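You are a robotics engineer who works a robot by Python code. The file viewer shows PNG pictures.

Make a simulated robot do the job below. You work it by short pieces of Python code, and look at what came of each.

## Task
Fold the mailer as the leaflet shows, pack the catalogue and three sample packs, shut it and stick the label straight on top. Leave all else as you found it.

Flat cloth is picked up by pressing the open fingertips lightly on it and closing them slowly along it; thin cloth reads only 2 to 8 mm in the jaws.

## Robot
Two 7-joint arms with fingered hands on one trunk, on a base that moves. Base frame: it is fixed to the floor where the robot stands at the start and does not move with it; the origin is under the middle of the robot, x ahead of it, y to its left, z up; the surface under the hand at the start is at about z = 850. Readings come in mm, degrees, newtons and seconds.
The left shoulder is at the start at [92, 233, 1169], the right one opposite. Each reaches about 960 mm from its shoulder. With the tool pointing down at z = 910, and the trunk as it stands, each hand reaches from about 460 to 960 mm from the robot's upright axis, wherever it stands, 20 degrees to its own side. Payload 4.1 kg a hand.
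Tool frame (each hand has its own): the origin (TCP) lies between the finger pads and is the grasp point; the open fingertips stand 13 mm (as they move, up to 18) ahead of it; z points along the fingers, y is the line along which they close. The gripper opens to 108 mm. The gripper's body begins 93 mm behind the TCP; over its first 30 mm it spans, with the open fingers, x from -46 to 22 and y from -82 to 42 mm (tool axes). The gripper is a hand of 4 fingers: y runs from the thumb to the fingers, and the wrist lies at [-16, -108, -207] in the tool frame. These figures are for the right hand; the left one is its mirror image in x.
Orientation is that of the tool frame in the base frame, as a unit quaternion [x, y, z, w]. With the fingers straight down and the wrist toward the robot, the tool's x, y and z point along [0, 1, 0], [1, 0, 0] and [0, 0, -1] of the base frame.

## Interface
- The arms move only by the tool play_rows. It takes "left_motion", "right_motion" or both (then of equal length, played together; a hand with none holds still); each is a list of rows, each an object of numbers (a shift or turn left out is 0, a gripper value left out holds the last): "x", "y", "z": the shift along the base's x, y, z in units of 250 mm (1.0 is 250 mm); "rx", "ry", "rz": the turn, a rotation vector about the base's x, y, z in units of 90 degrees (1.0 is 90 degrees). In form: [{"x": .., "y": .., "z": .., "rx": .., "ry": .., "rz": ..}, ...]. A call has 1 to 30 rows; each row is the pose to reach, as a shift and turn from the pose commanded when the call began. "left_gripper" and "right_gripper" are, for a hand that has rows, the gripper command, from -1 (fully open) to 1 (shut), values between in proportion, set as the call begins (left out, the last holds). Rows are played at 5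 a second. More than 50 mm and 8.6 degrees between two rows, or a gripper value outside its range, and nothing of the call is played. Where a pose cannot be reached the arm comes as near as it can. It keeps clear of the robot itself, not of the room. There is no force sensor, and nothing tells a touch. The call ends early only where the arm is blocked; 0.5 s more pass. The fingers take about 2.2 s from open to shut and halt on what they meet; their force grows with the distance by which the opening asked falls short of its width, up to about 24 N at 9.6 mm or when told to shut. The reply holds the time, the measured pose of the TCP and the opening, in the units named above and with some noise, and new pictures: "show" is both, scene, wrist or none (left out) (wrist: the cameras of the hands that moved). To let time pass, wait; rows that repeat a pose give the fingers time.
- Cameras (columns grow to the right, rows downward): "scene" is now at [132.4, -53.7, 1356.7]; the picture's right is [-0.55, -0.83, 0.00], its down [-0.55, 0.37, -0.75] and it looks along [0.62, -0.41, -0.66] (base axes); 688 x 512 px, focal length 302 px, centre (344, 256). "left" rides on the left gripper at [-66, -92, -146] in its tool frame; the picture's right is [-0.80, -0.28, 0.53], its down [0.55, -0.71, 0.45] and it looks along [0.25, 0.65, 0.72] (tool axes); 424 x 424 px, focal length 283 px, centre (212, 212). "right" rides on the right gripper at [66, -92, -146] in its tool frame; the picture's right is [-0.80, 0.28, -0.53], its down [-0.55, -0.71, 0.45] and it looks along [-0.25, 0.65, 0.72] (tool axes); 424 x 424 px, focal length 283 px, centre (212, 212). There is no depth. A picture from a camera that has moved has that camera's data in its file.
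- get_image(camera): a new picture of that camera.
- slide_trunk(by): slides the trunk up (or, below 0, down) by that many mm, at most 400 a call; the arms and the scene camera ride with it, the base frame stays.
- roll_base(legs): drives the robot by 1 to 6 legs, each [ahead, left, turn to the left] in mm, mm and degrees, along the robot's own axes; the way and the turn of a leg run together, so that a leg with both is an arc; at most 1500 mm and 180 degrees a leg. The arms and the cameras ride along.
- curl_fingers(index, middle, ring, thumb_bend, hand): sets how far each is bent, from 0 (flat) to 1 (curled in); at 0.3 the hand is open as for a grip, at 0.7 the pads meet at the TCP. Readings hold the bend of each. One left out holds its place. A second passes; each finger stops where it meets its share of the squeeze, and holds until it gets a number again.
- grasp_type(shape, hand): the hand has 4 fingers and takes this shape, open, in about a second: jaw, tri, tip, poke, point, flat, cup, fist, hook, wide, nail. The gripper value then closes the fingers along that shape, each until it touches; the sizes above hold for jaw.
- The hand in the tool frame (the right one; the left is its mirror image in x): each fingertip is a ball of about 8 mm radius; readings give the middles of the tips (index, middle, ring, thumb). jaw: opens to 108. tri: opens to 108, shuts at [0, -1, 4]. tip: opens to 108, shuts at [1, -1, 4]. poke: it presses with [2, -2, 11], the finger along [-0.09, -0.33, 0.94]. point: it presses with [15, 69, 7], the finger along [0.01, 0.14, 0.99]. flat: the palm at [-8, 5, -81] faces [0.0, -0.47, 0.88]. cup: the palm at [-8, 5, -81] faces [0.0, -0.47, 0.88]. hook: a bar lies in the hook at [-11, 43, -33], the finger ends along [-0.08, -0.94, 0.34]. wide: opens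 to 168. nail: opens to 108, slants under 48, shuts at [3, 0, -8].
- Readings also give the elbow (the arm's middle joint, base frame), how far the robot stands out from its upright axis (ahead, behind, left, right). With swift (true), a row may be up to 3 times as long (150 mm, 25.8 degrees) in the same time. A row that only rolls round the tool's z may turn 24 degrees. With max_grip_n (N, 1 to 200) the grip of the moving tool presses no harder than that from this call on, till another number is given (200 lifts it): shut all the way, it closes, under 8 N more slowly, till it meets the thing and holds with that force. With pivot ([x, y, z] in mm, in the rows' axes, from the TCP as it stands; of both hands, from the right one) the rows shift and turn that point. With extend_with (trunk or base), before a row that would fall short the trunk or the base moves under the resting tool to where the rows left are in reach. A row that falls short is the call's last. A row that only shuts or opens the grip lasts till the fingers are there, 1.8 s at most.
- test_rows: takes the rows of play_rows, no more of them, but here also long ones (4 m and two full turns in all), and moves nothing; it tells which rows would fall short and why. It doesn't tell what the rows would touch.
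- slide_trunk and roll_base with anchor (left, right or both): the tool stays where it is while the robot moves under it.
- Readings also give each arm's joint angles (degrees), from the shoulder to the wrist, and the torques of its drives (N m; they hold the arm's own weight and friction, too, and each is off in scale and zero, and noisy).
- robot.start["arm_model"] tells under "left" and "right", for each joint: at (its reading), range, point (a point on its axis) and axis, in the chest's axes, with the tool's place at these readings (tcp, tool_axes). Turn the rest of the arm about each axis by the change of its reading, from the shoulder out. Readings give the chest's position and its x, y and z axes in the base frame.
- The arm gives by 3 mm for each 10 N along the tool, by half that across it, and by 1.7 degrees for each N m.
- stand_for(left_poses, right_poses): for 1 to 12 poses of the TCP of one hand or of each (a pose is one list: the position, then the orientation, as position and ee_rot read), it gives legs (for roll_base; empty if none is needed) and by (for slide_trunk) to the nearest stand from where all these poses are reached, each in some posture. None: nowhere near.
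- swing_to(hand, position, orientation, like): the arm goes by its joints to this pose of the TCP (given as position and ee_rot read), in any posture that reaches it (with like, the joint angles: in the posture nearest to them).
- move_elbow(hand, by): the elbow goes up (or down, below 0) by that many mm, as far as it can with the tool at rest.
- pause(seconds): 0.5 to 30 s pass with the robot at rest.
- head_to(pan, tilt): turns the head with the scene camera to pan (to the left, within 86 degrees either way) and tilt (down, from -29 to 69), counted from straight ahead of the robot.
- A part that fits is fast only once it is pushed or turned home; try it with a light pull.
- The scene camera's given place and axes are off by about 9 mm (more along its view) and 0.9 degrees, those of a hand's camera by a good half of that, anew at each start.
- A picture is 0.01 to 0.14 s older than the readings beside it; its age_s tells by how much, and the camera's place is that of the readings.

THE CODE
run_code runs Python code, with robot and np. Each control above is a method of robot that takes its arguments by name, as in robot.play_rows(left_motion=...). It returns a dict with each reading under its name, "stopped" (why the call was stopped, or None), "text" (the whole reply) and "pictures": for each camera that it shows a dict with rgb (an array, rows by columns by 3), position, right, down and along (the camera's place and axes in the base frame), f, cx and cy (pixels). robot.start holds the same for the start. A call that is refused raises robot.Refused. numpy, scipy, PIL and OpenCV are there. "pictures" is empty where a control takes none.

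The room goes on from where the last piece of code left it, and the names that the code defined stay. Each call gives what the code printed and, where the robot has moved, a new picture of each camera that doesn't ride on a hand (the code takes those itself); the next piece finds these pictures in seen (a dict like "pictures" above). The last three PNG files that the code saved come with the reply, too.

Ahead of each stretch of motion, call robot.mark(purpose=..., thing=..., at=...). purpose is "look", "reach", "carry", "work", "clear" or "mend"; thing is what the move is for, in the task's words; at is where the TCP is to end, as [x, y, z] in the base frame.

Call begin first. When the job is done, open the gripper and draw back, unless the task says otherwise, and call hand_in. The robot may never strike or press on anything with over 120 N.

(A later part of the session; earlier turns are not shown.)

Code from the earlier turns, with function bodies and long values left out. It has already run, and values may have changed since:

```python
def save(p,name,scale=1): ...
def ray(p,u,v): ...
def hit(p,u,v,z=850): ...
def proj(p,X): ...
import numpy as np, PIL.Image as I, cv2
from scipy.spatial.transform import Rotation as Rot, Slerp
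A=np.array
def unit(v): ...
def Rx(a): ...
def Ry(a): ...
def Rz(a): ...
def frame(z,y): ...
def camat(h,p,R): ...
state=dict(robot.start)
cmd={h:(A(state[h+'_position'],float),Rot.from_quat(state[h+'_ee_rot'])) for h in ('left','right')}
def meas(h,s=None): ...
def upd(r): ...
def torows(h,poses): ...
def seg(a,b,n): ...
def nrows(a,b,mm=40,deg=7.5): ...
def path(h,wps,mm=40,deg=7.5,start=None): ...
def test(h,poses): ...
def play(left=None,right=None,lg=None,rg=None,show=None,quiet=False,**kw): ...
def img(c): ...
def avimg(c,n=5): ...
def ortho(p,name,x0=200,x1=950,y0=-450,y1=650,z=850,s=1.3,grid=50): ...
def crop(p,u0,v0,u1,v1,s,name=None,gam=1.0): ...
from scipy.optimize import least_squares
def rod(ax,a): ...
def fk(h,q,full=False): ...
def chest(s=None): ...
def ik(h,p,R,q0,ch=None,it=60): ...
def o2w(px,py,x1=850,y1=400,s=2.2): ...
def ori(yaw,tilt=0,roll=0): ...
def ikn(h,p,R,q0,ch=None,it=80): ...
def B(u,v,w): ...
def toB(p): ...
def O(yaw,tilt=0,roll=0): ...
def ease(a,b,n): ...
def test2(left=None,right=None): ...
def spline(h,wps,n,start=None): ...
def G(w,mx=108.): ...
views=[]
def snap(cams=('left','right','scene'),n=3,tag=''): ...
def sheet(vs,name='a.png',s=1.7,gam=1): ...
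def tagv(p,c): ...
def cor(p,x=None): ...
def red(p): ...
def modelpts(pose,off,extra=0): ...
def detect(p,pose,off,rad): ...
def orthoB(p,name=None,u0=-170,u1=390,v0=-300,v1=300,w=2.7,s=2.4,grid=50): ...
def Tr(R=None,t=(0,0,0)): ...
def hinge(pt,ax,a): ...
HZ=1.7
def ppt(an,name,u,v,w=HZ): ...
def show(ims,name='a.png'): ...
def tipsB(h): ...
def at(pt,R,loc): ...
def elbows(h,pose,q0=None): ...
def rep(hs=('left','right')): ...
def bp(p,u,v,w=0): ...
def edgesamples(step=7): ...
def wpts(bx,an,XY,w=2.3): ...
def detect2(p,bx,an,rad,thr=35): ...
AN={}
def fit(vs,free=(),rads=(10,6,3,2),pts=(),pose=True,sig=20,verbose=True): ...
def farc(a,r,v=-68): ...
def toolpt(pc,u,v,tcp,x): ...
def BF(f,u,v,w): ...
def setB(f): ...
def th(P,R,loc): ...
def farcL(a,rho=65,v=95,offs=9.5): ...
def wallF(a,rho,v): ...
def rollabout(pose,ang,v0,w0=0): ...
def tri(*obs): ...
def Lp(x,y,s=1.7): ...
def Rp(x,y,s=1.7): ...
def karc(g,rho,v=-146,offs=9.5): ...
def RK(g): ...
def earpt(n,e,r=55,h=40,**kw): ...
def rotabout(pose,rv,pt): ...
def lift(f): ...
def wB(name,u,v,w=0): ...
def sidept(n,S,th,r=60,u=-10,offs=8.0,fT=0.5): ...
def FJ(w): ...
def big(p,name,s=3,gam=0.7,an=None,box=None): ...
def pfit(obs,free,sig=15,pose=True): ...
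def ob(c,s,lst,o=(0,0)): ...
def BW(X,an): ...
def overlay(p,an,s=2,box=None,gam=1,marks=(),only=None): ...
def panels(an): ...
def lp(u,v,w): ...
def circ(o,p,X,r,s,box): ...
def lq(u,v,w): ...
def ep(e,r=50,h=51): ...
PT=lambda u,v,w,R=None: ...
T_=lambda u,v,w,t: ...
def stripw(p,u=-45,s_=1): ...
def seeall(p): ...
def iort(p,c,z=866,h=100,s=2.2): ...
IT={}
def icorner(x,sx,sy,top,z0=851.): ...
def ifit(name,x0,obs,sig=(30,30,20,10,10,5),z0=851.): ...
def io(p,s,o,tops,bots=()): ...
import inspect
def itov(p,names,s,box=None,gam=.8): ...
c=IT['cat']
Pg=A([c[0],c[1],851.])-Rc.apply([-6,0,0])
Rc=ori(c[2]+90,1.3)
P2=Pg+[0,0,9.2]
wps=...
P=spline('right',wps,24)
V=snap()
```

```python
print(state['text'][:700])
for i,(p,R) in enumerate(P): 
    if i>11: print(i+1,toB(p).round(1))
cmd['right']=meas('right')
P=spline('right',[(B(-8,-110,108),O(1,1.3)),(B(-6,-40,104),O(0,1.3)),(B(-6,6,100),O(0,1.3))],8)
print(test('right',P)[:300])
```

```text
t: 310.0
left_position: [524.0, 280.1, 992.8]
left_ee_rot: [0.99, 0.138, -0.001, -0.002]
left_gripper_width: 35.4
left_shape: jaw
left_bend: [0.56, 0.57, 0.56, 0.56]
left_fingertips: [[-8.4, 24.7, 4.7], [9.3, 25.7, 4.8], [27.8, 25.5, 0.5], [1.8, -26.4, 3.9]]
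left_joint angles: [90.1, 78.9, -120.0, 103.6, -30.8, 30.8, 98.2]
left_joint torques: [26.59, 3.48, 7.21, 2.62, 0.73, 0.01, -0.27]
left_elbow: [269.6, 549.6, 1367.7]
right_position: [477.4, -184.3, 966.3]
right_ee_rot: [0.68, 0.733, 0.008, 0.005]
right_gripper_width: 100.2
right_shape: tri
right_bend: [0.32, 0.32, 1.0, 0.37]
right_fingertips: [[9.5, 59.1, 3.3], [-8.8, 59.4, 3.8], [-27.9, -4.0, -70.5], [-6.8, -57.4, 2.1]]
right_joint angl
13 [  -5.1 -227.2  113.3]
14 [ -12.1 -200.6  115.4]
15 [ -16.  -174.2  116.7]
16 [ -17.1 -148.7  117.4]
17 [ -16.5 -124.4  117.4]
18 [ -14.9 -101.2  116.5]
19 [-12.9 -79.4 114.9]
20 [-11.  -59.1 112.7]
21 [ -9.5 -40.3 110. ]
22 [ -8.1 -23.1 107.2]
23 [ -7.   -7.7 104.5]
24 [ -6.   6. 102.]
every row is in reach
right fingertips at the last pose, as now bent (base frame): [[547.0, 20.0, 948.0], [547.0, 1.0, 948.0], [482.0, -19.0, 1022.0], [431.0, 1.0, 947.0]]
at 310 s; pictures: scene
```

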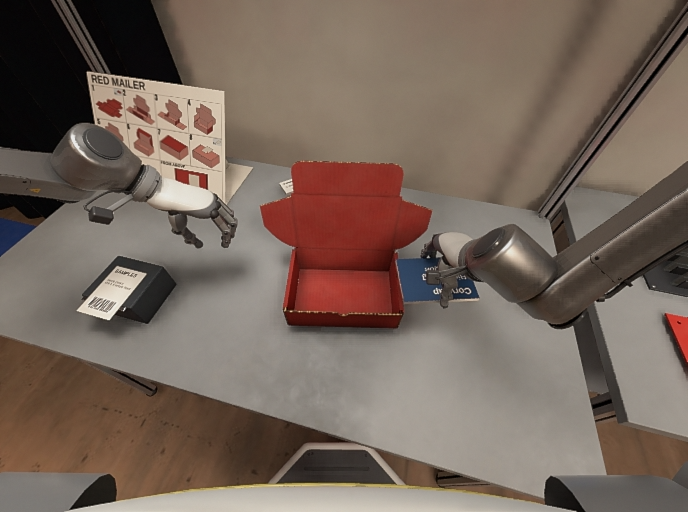

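```python
print(state['text'][-600:])
t=robot.test_rows(right_motion=[dict(x=0.0)]); print(t['text']); print([k for k in t.keys()])
p,R=meas('right'); print((p+R.apply(A(state['right_fingertips']))).round(1))
```

```text
ght_joint torques: [17.28, 4.04, 5.61, 3.07, -1.0, -0.63, -0.06]
right_elbow: [389.0, -444.9, 1414.0]
right hand out of reach, approached as far as the arm can: row 15 (row 15: joint 3, 4 at its end (1 is at the shoulder); short by 8.0 mm and 1.0 degrees)
right joints allow a turn about the tool's z of: [0.0, -360.0]
trunk travel left (down, up): [-774.0, 166.0]
robot x, y, heading: [-7.1, -4.6, 2.4]
stands out: [598.0, 289.0, 629.0, 531.0]
chest position: [-1.8, -6.1, 1268.6]
chest axes: [[0.9993, 0.0361, -0.0034], [-0.0361, 0.9993, 0.0007], [0.0035, -0.0005, 1.0]]
head pan, tilt: [0.0, 51.9]
every row is in reach
right fingertips at the last pose, as now bent (base frame): [[539.0, -168.0, 963.0], [540.0, -187.0, 963.0], [477.0, -210.0, 1037.0], [424.0, -193.0, 963.0]]
['stopped', 'text', 'every row is in reach', 'right fingertips at the last pose, as now bent (base frame)', 'pictures']
[[ 535.7 -170.4  964.1]
 [ 537.4 -188.6  963.6]
 [ 474.2 -212.8 1036.6]
 [ 420.7 -195.4  963.1]]
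at 310 s; pictures: scene
```

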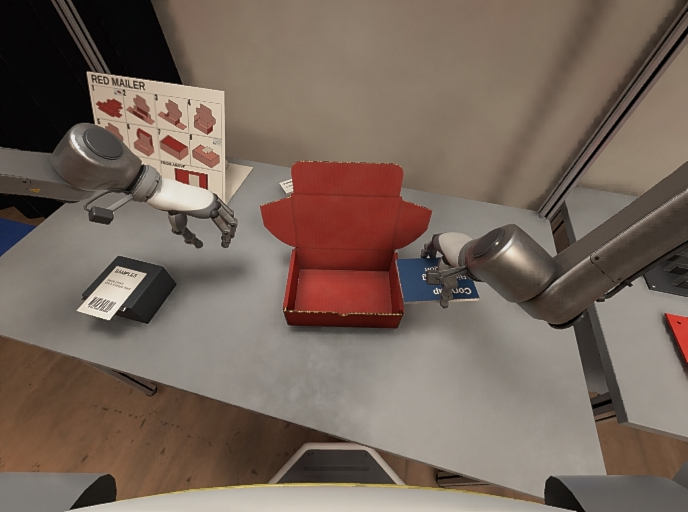

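```python
p,R=meas('right'); cmd['right']=(p+[3.0,2.3,-0.3],R)
_play0=play
def play(left=None,right=None,**kw):
    r=_play0(left=left,right=right,**kw)
    for h in ('left','right'):
        if h+' hand out of reach' in r['text']:
            print('SHORT',[l for l in r['text'].split('\n') if 'out of reach' in l])
            t=robot.test_rows(**{h+'_motion':[dict(x=0.0)]}); T=A(t[h+' fingertips at the last pose, as now bent (base frame)'],float)
            p,R=meas(h); cmd[h]=(p+(T-(p+R.apply(A(state[h+'_fingertips'])))).mean(0),R)
    return r
P=spline('right',[(B(-9,-110,108),O(1,1.3)),(B(-6,-40,103),O(0,1.3)),(B(-5,6,98),O(0,1.3))],9)
play(right=P)
rep(['right'])
V=snap()
show([overlay(V['right'],AN,2,gam=.7),overlay(V['left'],AN,2,gam=.7)],'a.png')
```

```text
right at [485.3   7.9 948.7] err [-0.3  1.3 -0.3] 0.4 w 100.2 q [96.4, 32.4, -116.9, 134.5, 35.2, -80.7, 139.2] elb [471.9, -282.6, 1334.8]
right tcpB [-5.3  7.3 97.7] err [-0.3  1.3 -0.3] rot [-0.3 -0.2  0.1] w 100.2 tipsB [[53.8, 16.9, 95.8], [54.2, -1.4, 95.5], [-11.0, -20.2, 168.2], [-62.6, 0.4, 94.2]] 
    loc [[9.5, 59.1, 3.3], [-8.8, 59.4, 3.8], [-27.9, -4.0, -70.5], [-6.8, -57.4, 2.1]] tq [19.39, 8.07, 7.38, 2.96, -1.35, -0.86, -0.08] elb [471.9, -282.6, 1334.8]
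at 312 s; pictures: scene, a.png
```

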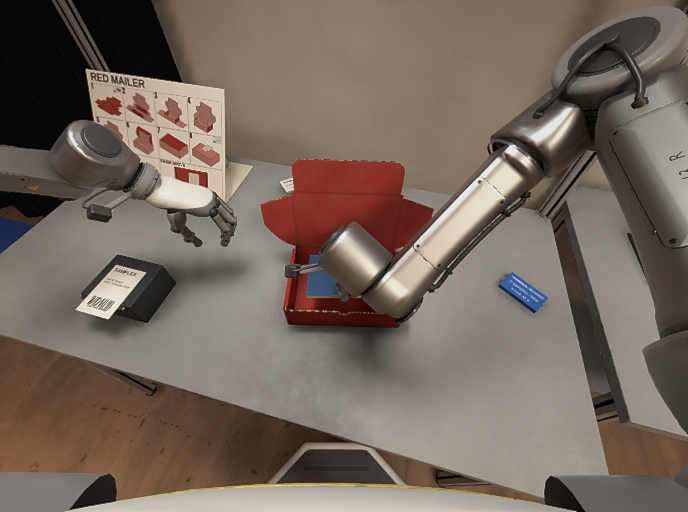

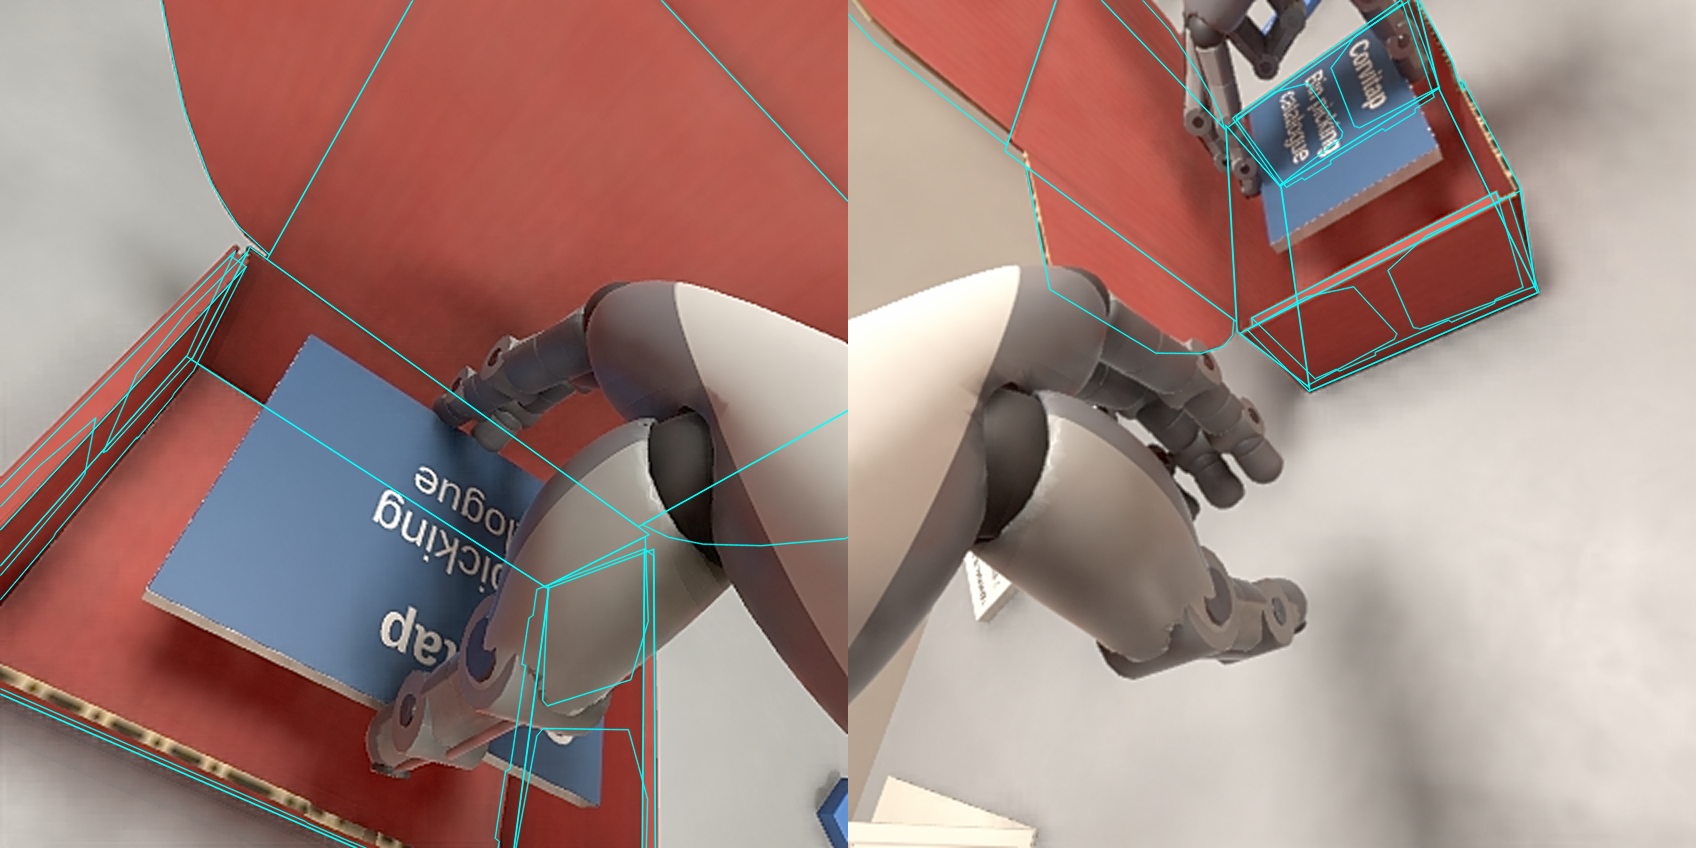

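```python
R=O(0,1.3)
play(right=[(B(-1.5,5,86),R),(B(0,5,68),R),(B(0,5,48),R),(B(0,5,31),R),(B(0,5,20),R),(B(0,5,14.5),R)],quiet=True)
rep(['right'])
V=snap(('right','left'),2)
show([overlay(V['right'],AN,2,gam=.6,only=['base','F','K']),overlay(V['left'],AN,2,gam=.7,only=['base','F','K'])],'a.png')
```

```text
right tcpB [-1.6  4.6 14.9] err [-1.6 -0.4  0.4] rot [-0.2 -0.2  0.3] w 100.3 tipsB [[57.5, 14.4, 13.1], [58.0, -3.9, 12.6], [-7.2, -23.1, 85.4], [-58.9, -2.5, 11.4]] 
    loc [[9.5, 59.1, 3.3], [-8.8, 59.4, 3.8], [-27.9, -4.0, -70.5], [-6.8, -57.4, 2.1]] tq [19.33, 8.17, 6.98, 4.12, -1.26, -0.83, -0.12] elb [476.9, -273.9, 1268.7]
at 315 s; pictures: scene, a.png
```

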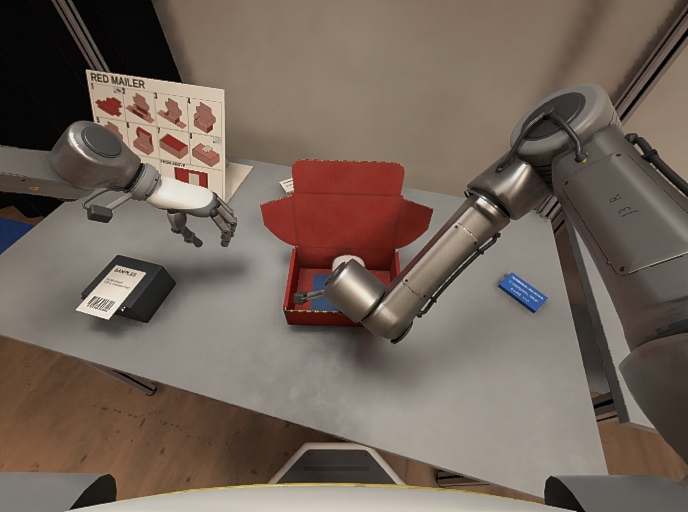

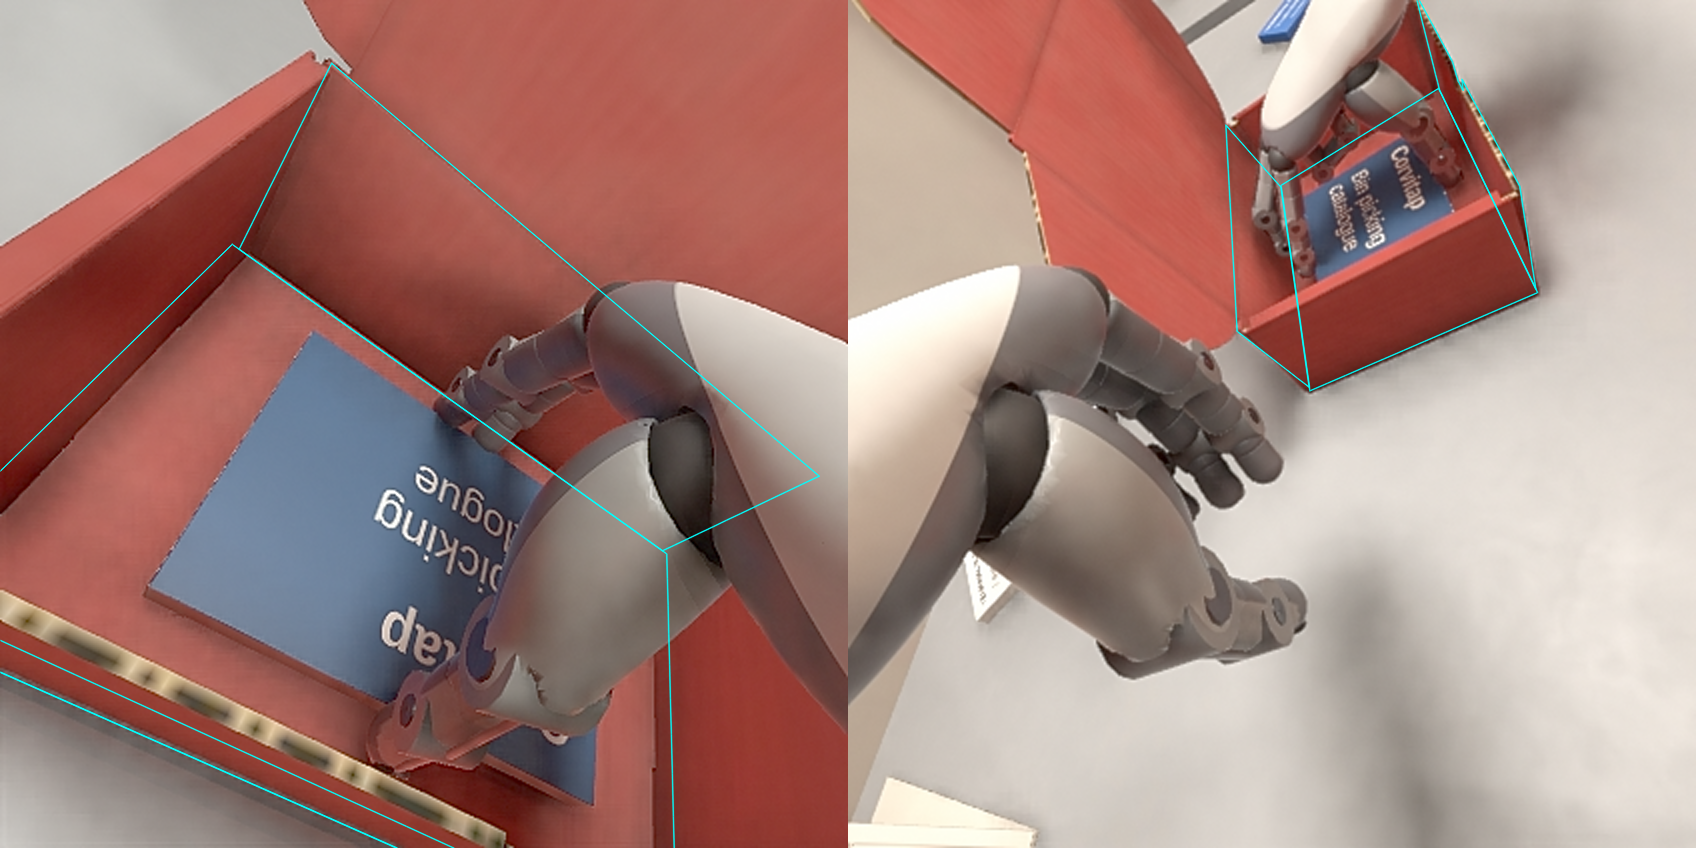

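```python
robot.mark(purpose='clear',thing='catalogue',at=B(0,0,100).tolist())
p,R=cmd['right']
play(right=[(p,R),(p,R),(p+[0,0,3],R),(B(0,5,35),R),(B(0,5,65),R),(B(0,0,96),R)],rg=-1,quiet=True)
rep(['right'])
b=IT['blue']; Rb=ori(b[2]-90,0.8); Pb=A([b[0],b[1],851.])-Rb.apply([-3,0,0])
robot.mark(purpose='reach',thing='blue sample pack',at=(Pb+[0,0,10]).tolist())
P=spline('right',[(B(6,-70,108),O(0)),(B(16,-180,108),O(-8)),(B(24,-310,90),O(-30)),(Pb+[0,0,42],Rb)],17)
print(test('right',P)[:200])
play(right=P,rg=G(76))
rep(['right'])
V=snap()
show([itov(V['right'],['blue'],2),overlay(V['left'],AN,2,gam=.7,only=['base','F','K'])],'a.png')
```

```text
right tcpB [ 1.5  0.4 96.7] err [1.5 0.4 0.7] rot [-0.2 -0.2  0.1] w 105.6 tipsB [[63.0, 10.0, 94.5], [63.6, -8.6, 94.5], [-6.4, -26.9, 157.2], [-58.9, -6.5, 93.1]] 
    loc [[9.5, 61.5, 3.7], [-9.1, 62.0, 3.8], [-27.5, -6.4, -60.6], [-6.7, -60.4, 2.1]] tq [19.77, 7.32, 7.06, 2.89, -1.11, -0.63, -0.1] elb [468.0, -288.2, 1339.1]
every row is in reach
right fingertips at the last pose, as now bent (base frame): [[571.0, -462.0, 890.0], [557.0, -475.0, 890.0], [497.0, -436.0, 953.0], [476.0, -383.0, 890.0]]
right at [ 522.  -423.8  892.2] err [-0.1 -0.4 -0.8] 0.5 w 76.1 q [74.1, 81.5, -120.4, 128.3, 25.3, -71.0, 140.1] elb [283.3, -573.6, 1319.6]
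right tcpB [  23.8 -425.    41.2] err [-0.1 -0.4 -0.8] rot [-0.4  0.   0.3] w 76.1 tipsB [[61.7, -453.3, 37.4], [47.4, -465.8, 38.1], [-1.5, -437.4, 101.8], [-10.0, -395.4, 37.1]] 
    loc [[9.4, 46.3, 4.6], [-9.6, 46.1, 4.0], [-27.5, -6.4, -60.6], [-5.5, -44.7, 3.3]] tq [13.62, 9.06, 6.5, 3.3, -1.03, -0.8, -0.05] elb [283.3, -573.6, 1319.6]
at 321 s; pictures: scene, a.png
```

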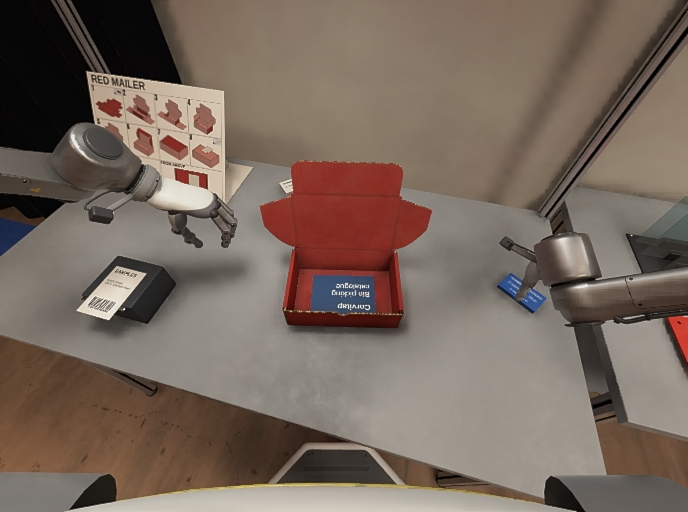

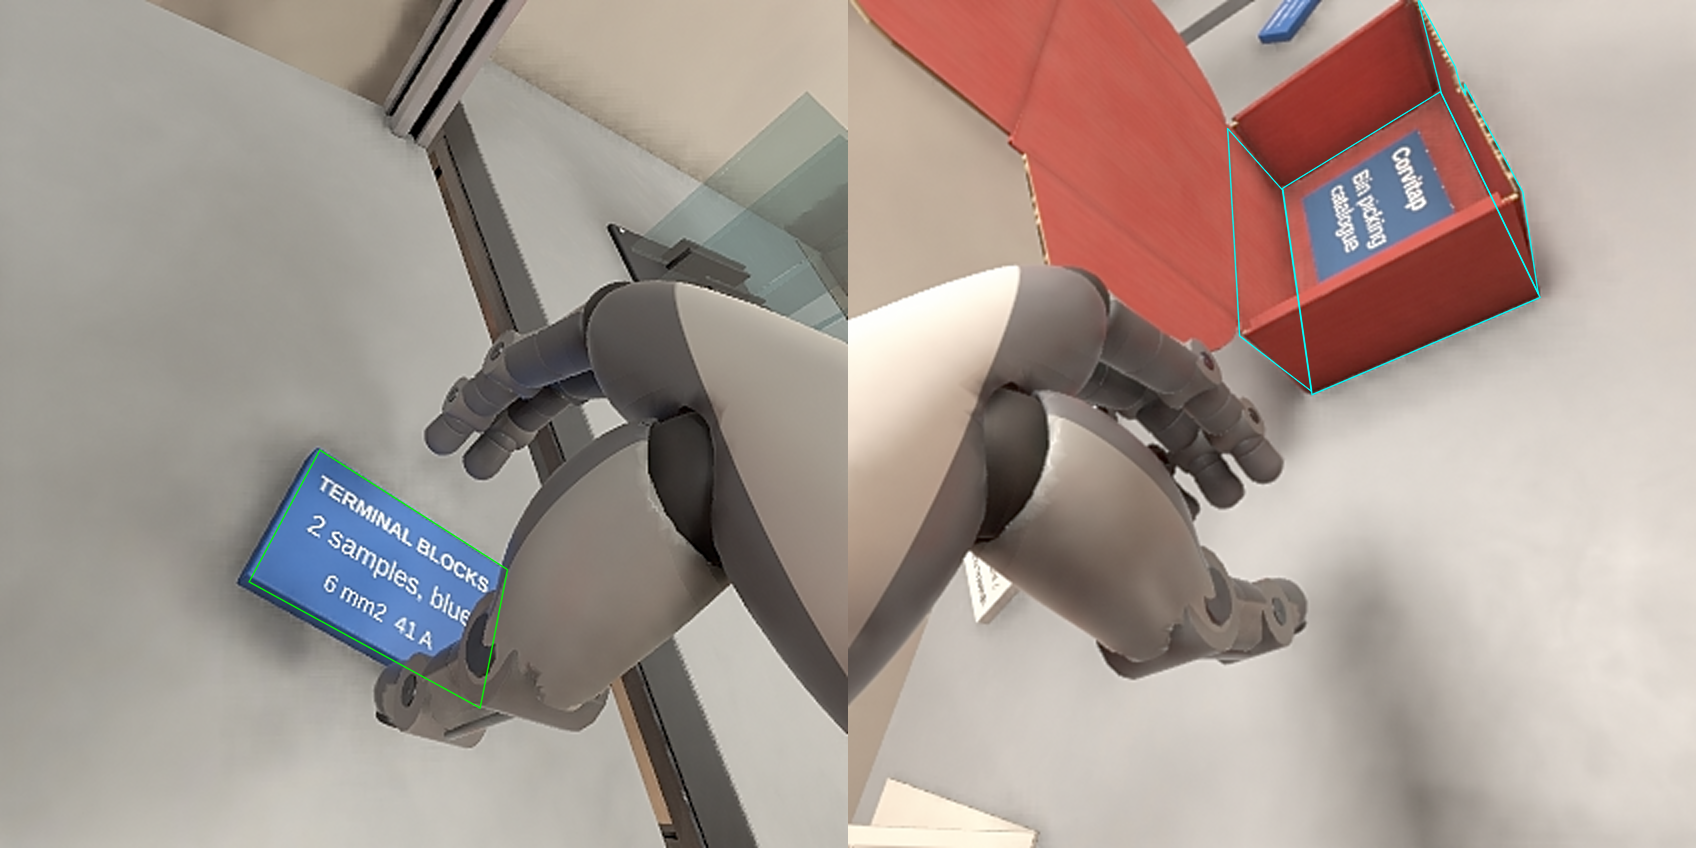

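```python
Pb2=Pb+Rb.apply([0.5,-0.8,0])
play(right=[(Pb2+[0,0,d],Rb) for d in (26,15,10.3)],quiet=True); rep(['right'])
play(right=[(Pb2+[0,0,10.3],Rb)]*4,rg=1,max_grip_n=12,quiet=True); rep(['right'])
robot.mark(purpose='carry',thing='blue sample pack',at=B(-28,0,22).tolist())
if 45<state['right_gripper_width']<60:
    play(right=[(Pb2+[0,0,d],Rb) for d in (12,16,23,33)],quiet=True); rep(['right'])
V=snap(('right',),2); show([itov(V['right'],['blue'],2)],'a.png')
```

```text
right tcpB [  20.9 -423.4   12.7] err [-2.8  0.2  2.4] rot [-0.2  0.1  0.2] w 75.7 tipsB [[58.8, -451.8, 8.8], [44.5, -464.3, 9.5], [-4.3, -436.1, 73.3], [-12.9, -393.8, 8.7]] 
    loc [[9.4, 46.3, 4.6], [-9.6, 46.1, 4.0], [-27.5, -6.4, -60.6], [-5.5, -44.7, 3.3]] tq [12.84, 9.04, 4.88, 3.1, -0.57, -0.2, -0.07] elb [293.5, -562.6, 1296.9]
right tcpB [  23.9 -422.4   12.6] err [0.1 1.3 2.3] rot [-0.1  0.1  0.2] w 51.8 tipsB [[51.5, -438.2, 7.6], [35.4, -451.1, 7.8], [-1.3, -435.1, 73.2], [-5.9, -395.1, 8.7]] 
    loc [[10.1, 30.1, 5.4], [-10.5, 29.0, 5.2], [-27.5, -6.4, -60.6], [-4.1, -40.2, 3.4]] tq [12.29, 9.09, 4.89, 2.4, -0.72, -0.55, 0.04] elb [293.5, -562.6, 1296.9]
right tcpB [  22.8 -423.4   33.3] err [-0.9  0.2  0.3] rot [-0.3 -0.   0.2] w 48.0 tipsB [[48.6, -437.6, 29.8], [35.8, -451.4, 30.2], [-2.1, -437.1, 104.2], [-5.1, -398.4, 29.2]] 
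    loc [[9.8, 27.6, 4.0], [-8.9, 29.4, 3.7], [-27.9, -5.1, -70.9], [-4.2, -37.4, 3.4]] tq [13.86, 9.67, 6.63, 2.77, -1.0, -0.81, 0.0] elb [287.8, -571.1, 1312.7]
at 325 s; pictures: scene, a.png
```

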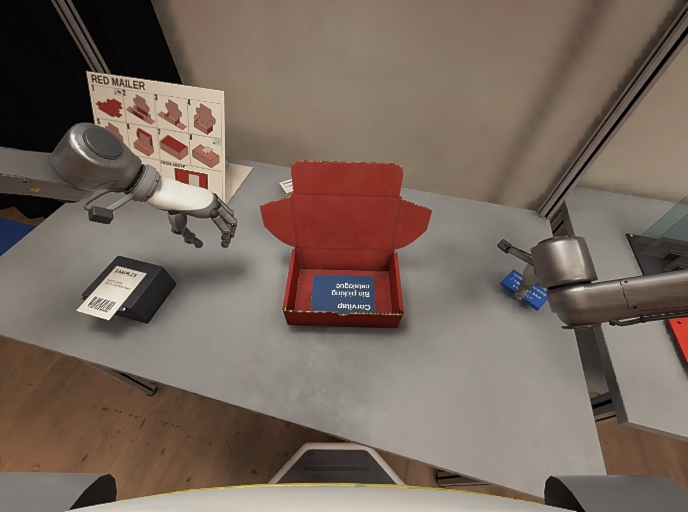

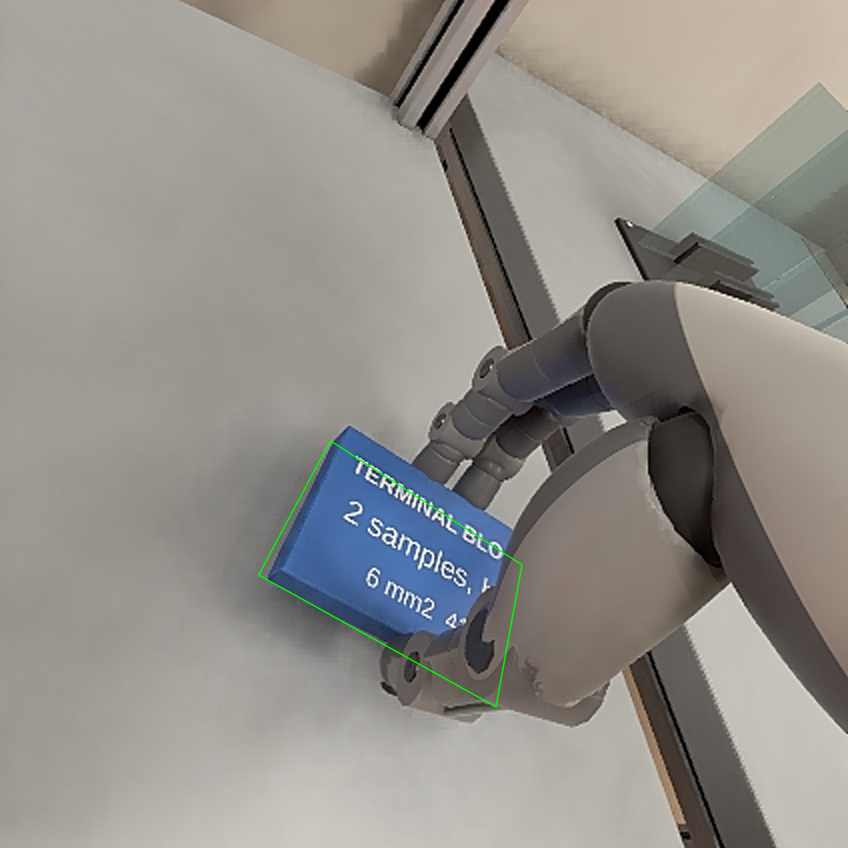

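```python
pr=[p for p in views if p['cam']=='right']
show([crop(pr[-2],105,200,275,370,5,gam=.6),crop(pr[-1],105,200,275,370,5,gam=.6)],'a.png')
V=snap(('scene','left'),3)
show([crop(V['scene'],485,250,565,330,10,gam=.7),crop(V['left'],180,0,260,40,10,gam=.7)],'b.png')
```

```text
at 325 s; pictures: a.png, b.png
```

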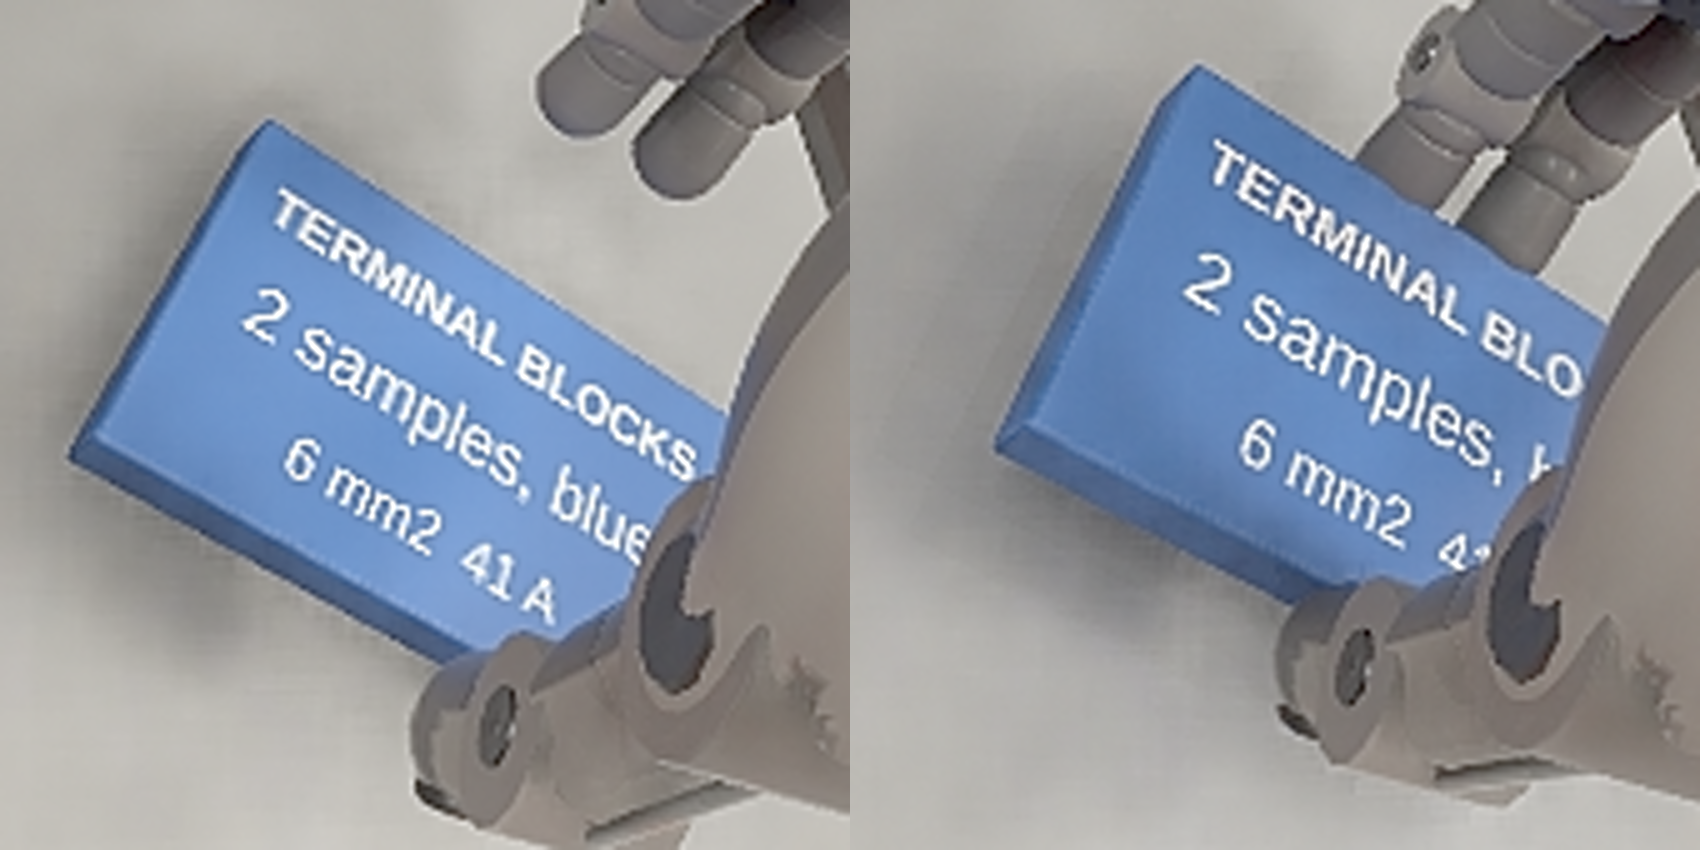

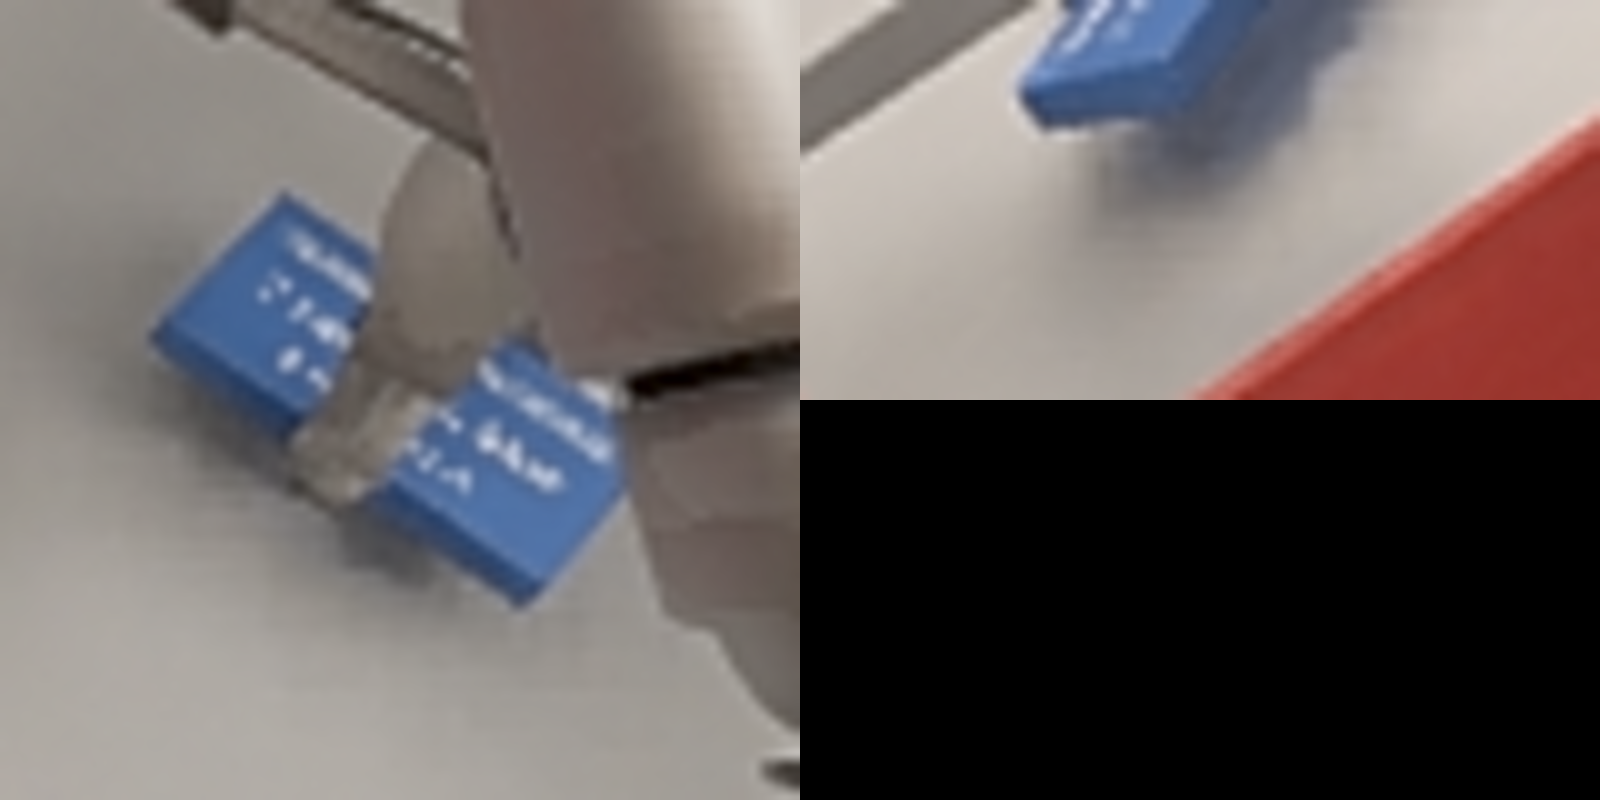

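```python
ifit('blue',IT['blue'],io(pr[-2],5,(105,200),[(270,118),(93,432)],[(243,143),(69,456)]),sig=(10,10,5,.3,5,5))
b=IT['blue']; p=pr[-1]; T,Rt=p['tcp']
px=A([(348,64),(177,418),(310,100),(146,447)])/5+(105,200)
cs=A([(47.5,b[4]/2,-b[5]),(47.5,-b[4]/2,-b[5]),(47.5,b[4]/2,0),(47.5,-b[4]/2,0)])
sc=A([(285,190),(160,325),(530,590)])/10+(485,250); cs2=A([(47.5,b[4]/2,-b[5]),(47.5,-b[4]/2,-b[5]),(-47.5,-b[4]/2,-b[5])])
f=lambda x:np.r_[(proj(cor(p),T+Rt.apply(x[:3]+Rot.from_rotvec(np.radians(x[3:])).apply(cs)))-px).ravel(),0.5*(proj(cor(V['scene']),T+Rt.apply(x[:3]+Rot.from_rotvec(np.radians(x[3:])).apply(cs2)))-sc).ravel(),(x-[-3,-4,11,0,0,0])/[5,1,5,20,20,3]]
s=least_squares(f,[-3,-4,11,0,0,0]); print(s.x.round(1),s.fun.round(1))
```

```text
blue [521.8, -425.1, 42.0, 94.1, 55.5, 10.0] res [0.3, 0.3, 0.3, 0.3]
[-3.1 -3.9 12.5  4.   1.8 -0.6] [-0.2  0.2  0.4  0.1  0.4 -0.1 -0.7 -0.1  0.1  0.   0.5 -0.8  0.9 -0.
 -0.   0.1  0.3  0.2  0.1 -0.2]
at 325 s; pictures: none, as the robot has not moved
```

```python
robot.mark(purpose='carry',thing='blue sample pack',at=B(14,3,24).tolist())
R=O(0,2)
P=spline('right',[(B(26,-330,88),O(-32)),(B(20,-190,112),O(-8,1)),(B(15,-70,108),R),(B(14,-5,75),R),(B(14,3,45),R)],20)+[(B(14,3,d),R) for d in (33,26.5,24.3)]
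print(test('right',P)[:100])
play(right=P); rep(['right'])
V=snap(('right','left'),2)
show([overlay(V['right'],AN,2,gam=.6,only=['base']),overlay(V['left'],AN,4,box=(180,0,380,200),gam=.7,only=['base'])],'a.png')
```

```text
every row is in reach
right fingertips at the last pose, as now bent (base frame): [[533.0, 14.0, 87
right at [504.7   3.  876.3] err [ 0.  -0.9  1. ] 0.1 w 47.1 q [80.0, 31.4, -114.1, 124.4, 24.2, -82.8, 131.6] elb [467.8, -308.0, 1235.8]
right tcpB [14.   2.1 25.3] err [-0.  -0.9  1. ] rot [ 0.1 -0.   0.1] w 47.1 tipsB [[41.8, 13.6, 23.1], [43.5, -6.8, 22.6], [6.4, -25.9, 95.9], [-23.3, -2.2, 20.6]] 
    loc [[11.5, 27.7, 3.2], [-8.9, 29.4, 3.7], [-27.9, -5.1, -70.9], [-4.2, -37.4, 3.4]] tq [17.94, 8.07, 7.01, 4.02, -0.89, -0.6, -0.19] elb [467.8, -308.0, 1235.8]
at 331 s; pictures: scene, a.png
```

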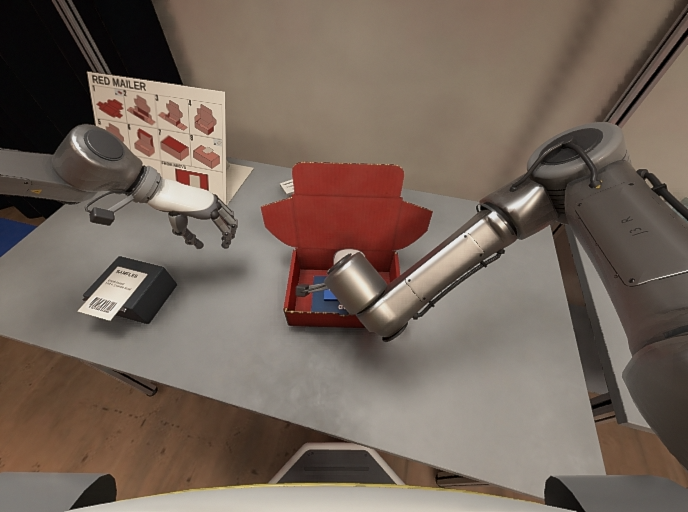

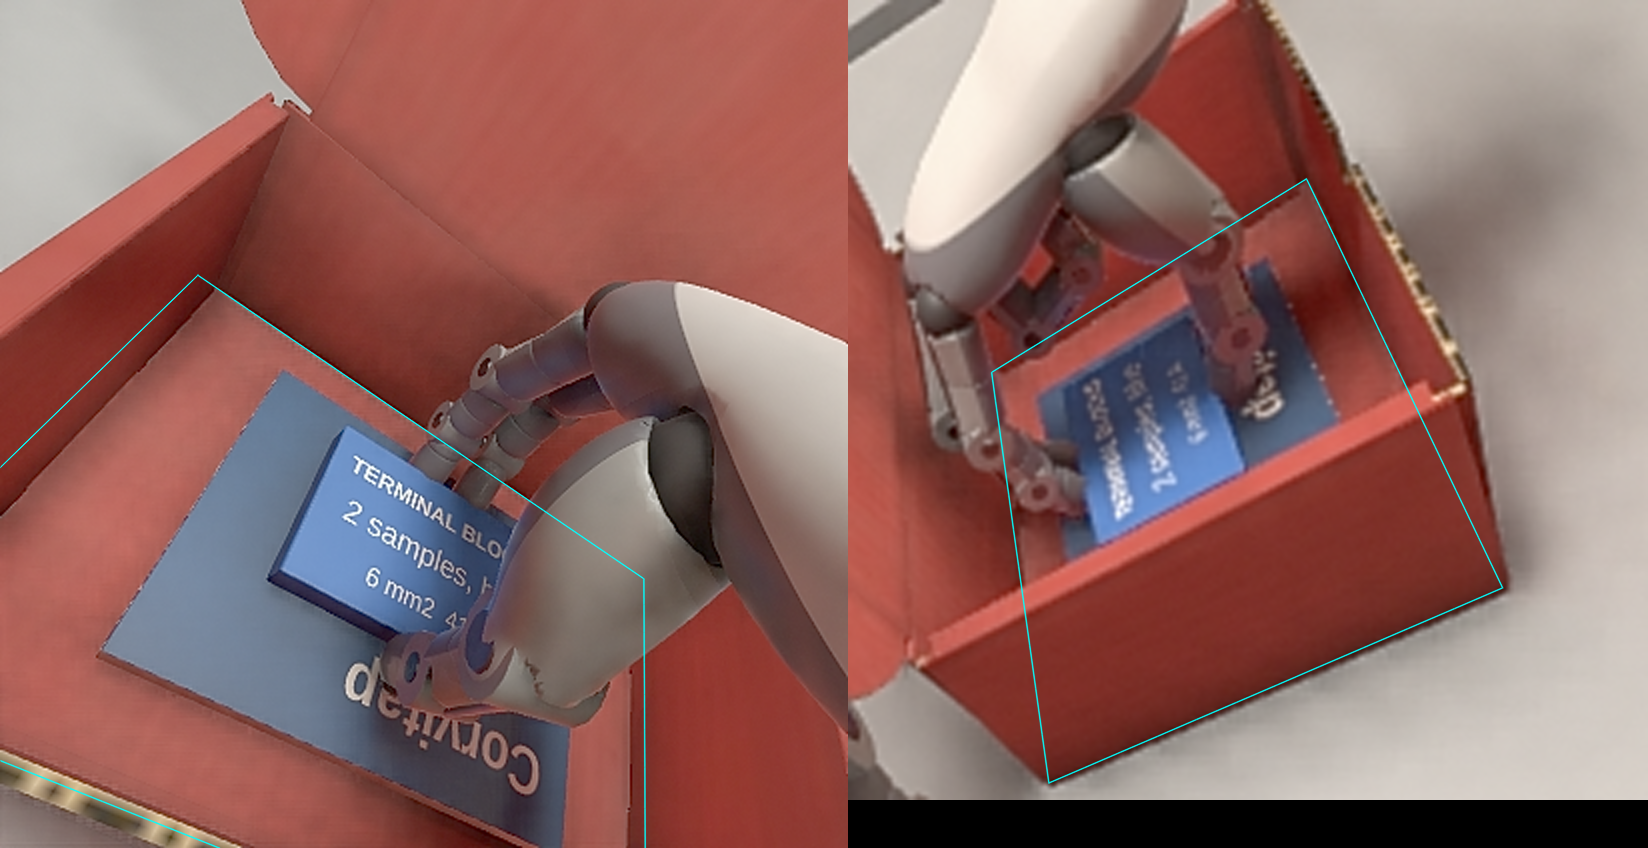

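```python
from matplotlib.path import Path as MP
```

```text
Traceback (most recent call last):
  File "code180", line 1, in <module>
    from matplotlib.path import Path as MP
ModuleNotFoundError: No module named 'matplotlib'
at 331 s; pictures: none, as the robot has not moved
```

```python
def cloud(an,names,step=6):
    out=[]
    for k,(M,Pp) in panels(an).items():
        if k not in names: continue
        Pp=A(Pp,np.float32); lo=Pp.min(0); hi=Pp.max(0)
        g=[(a,b) for a in np.arange(lo[0],hi[0]+1,step) for b in np.arange(lo[1],hi[1]+1,step) if cv2.pointPolygonTest(Pp,(float(a),float(b)),False)>=0]
        for a,b in zip(Pp,np.roll(Pp,-1,0)): g+=[tuple(a+(b-a)*t) for t in np.linspace(0,1,max(2,int(np.linalg.norm(b-a)/step)))]
        out.append(BW(A([(M@A([a,b,HZ,1]))[:3] for a,b in g]),an))
    return np.vstack(out)
def segd(X,a,b):
    d=b-a; t=np.clip((X-a)@d/(d@d+1e-9),0,1); return np.linalg.norm(X-a-t[:,None]*d,axis=1).min()
def clear(h,pose,X,elb):
    p,R=pose; s=1 if h=='right' else -1; L=lambda x,y,z:p+R.apply([s*x,y,z]); W=L(-16,-108,-207)
    return dict(fore=segd(X,W,A(elb,float))-50,wrist=segd(X,W,L(-16,-75,-163))-58,palm=segd(X,L(-14,-70,-150),L(-12,20,-95))-38,cam=segd(X,L(66,-92,-146),L(20,-80,-170))-24)
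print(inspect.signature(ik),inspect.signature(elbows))
o=IT['orange']; Ro=ori(o[2]-90,0.8); Po=A([o[0],o[1],851.])-Ro.apply([-3,0,0])
X=cloud(AN,['lid','WR','WL','tuck'])
P=spline('right',[(B(12,-80,110),O(0)),(B(22,-200,114),O(2)),(B(110,-268,112),O(8)),(B(240,-240,98),O(13)),(B(296,-160,66),Ro),(Po+[0,0,42],Ro)],24,start=(B(11,0,96),O(0)))
for q in P[::2]+P[-1:]+[(Po+[0,0,10],Ro)]: print(toB(q[0]).round(),{k:int(v) for k,v in clear('right',q,X,(410,-440,1320)).items()})
```

```text
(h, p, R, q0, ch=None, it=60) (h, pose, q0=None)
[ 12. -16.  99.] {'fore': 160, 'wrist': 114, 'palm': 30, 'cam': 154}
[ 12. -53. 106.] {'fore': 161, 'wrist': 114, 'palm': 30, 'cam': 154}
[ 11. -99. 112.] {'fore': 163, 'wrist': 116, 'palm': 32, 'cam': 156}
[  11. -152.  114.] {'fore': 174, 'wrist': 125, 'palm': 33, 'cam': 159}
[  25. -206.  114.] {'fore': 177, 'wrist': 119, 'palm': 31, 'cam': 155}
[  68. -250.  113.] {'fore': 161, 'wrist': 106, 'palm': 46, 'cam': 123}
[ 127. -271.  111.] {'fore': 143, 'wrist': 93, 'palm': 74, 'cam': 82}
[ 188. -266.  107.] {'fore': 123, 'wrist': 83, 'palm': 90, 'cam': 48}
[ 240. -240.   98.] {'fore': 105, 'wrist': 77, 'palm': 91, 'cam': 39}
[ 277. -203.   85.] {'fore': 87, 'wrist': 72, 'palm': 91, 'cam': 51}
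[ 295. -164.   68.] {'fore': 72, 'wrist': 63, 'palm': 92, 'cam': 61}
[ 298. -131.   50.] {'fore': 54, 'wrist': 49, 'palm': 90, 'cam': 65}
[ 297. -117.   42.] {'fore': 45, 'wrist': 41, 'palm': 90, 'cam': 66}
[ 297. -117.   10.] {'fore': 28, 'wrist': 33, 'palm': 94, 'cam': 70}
at 331 s; pictures: none, as the robot has not moved
```

```python
robot.mark(purpose='clear',thing='blue sample pack',at=B(11,0,96).tolist())
R=O(0,2)
play(right=[(B(13,3,24),R),(B(11,3,24),R),(B(10,3,27),R),(B(10,3,45),O(0,1)),(B(10,2,72),O(0)),(B(11,0,96),O(0))],rg=G(74),quiet=True)
robot.mark(purpose='reach',thing='orange sample pack',at=(Po+[0,0,10]).tolist())
print(test('right',P)[:100])
play(right=P); rep(['right'])
V=snap()
show([itov(V['right'],['orange'],2),overlay(V['left'],AN,2,gam=.7,only=['base','lid','WR'])],'a.png')
```

```text
every row is in reach
right fingertips at the last pose, as now bent (base frame): [[831.0, -91.0, 8
right at [ 788.1 -111.1  892.2] err [-1.7  0.2 -0.8] 0.2 w 75.4 q [84.7, 38.4, -116.8, 79.2, 44.5, -28.2, 88.1] elb [460.8, -340.5, 1280.5]
right tcpB [ 295.4 -117.    41.2] err [-1.7  0.2 -0.8] rot [-0.2  0.   0.1] w 75.4 tipsB [[336.4, -97.1, 36.8], [340.8, -116.1, 38.4], [293.5, -144.8, 100.9], [252.5, -131.9, 38.3]] 
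    loc [[10.3, 44.4, 4.9], [-9.2, 44.5, 3.4], [-26.9, -7.2, -59.7], [-5.1, -45.1, 2.4]] tq [25.42, 9.35, 8.07, -1.54, -0.77, -0.09, 0.01] elb [460.8, -340.5, 1280.5]
at 338 s; pictures: scene, a.png
```

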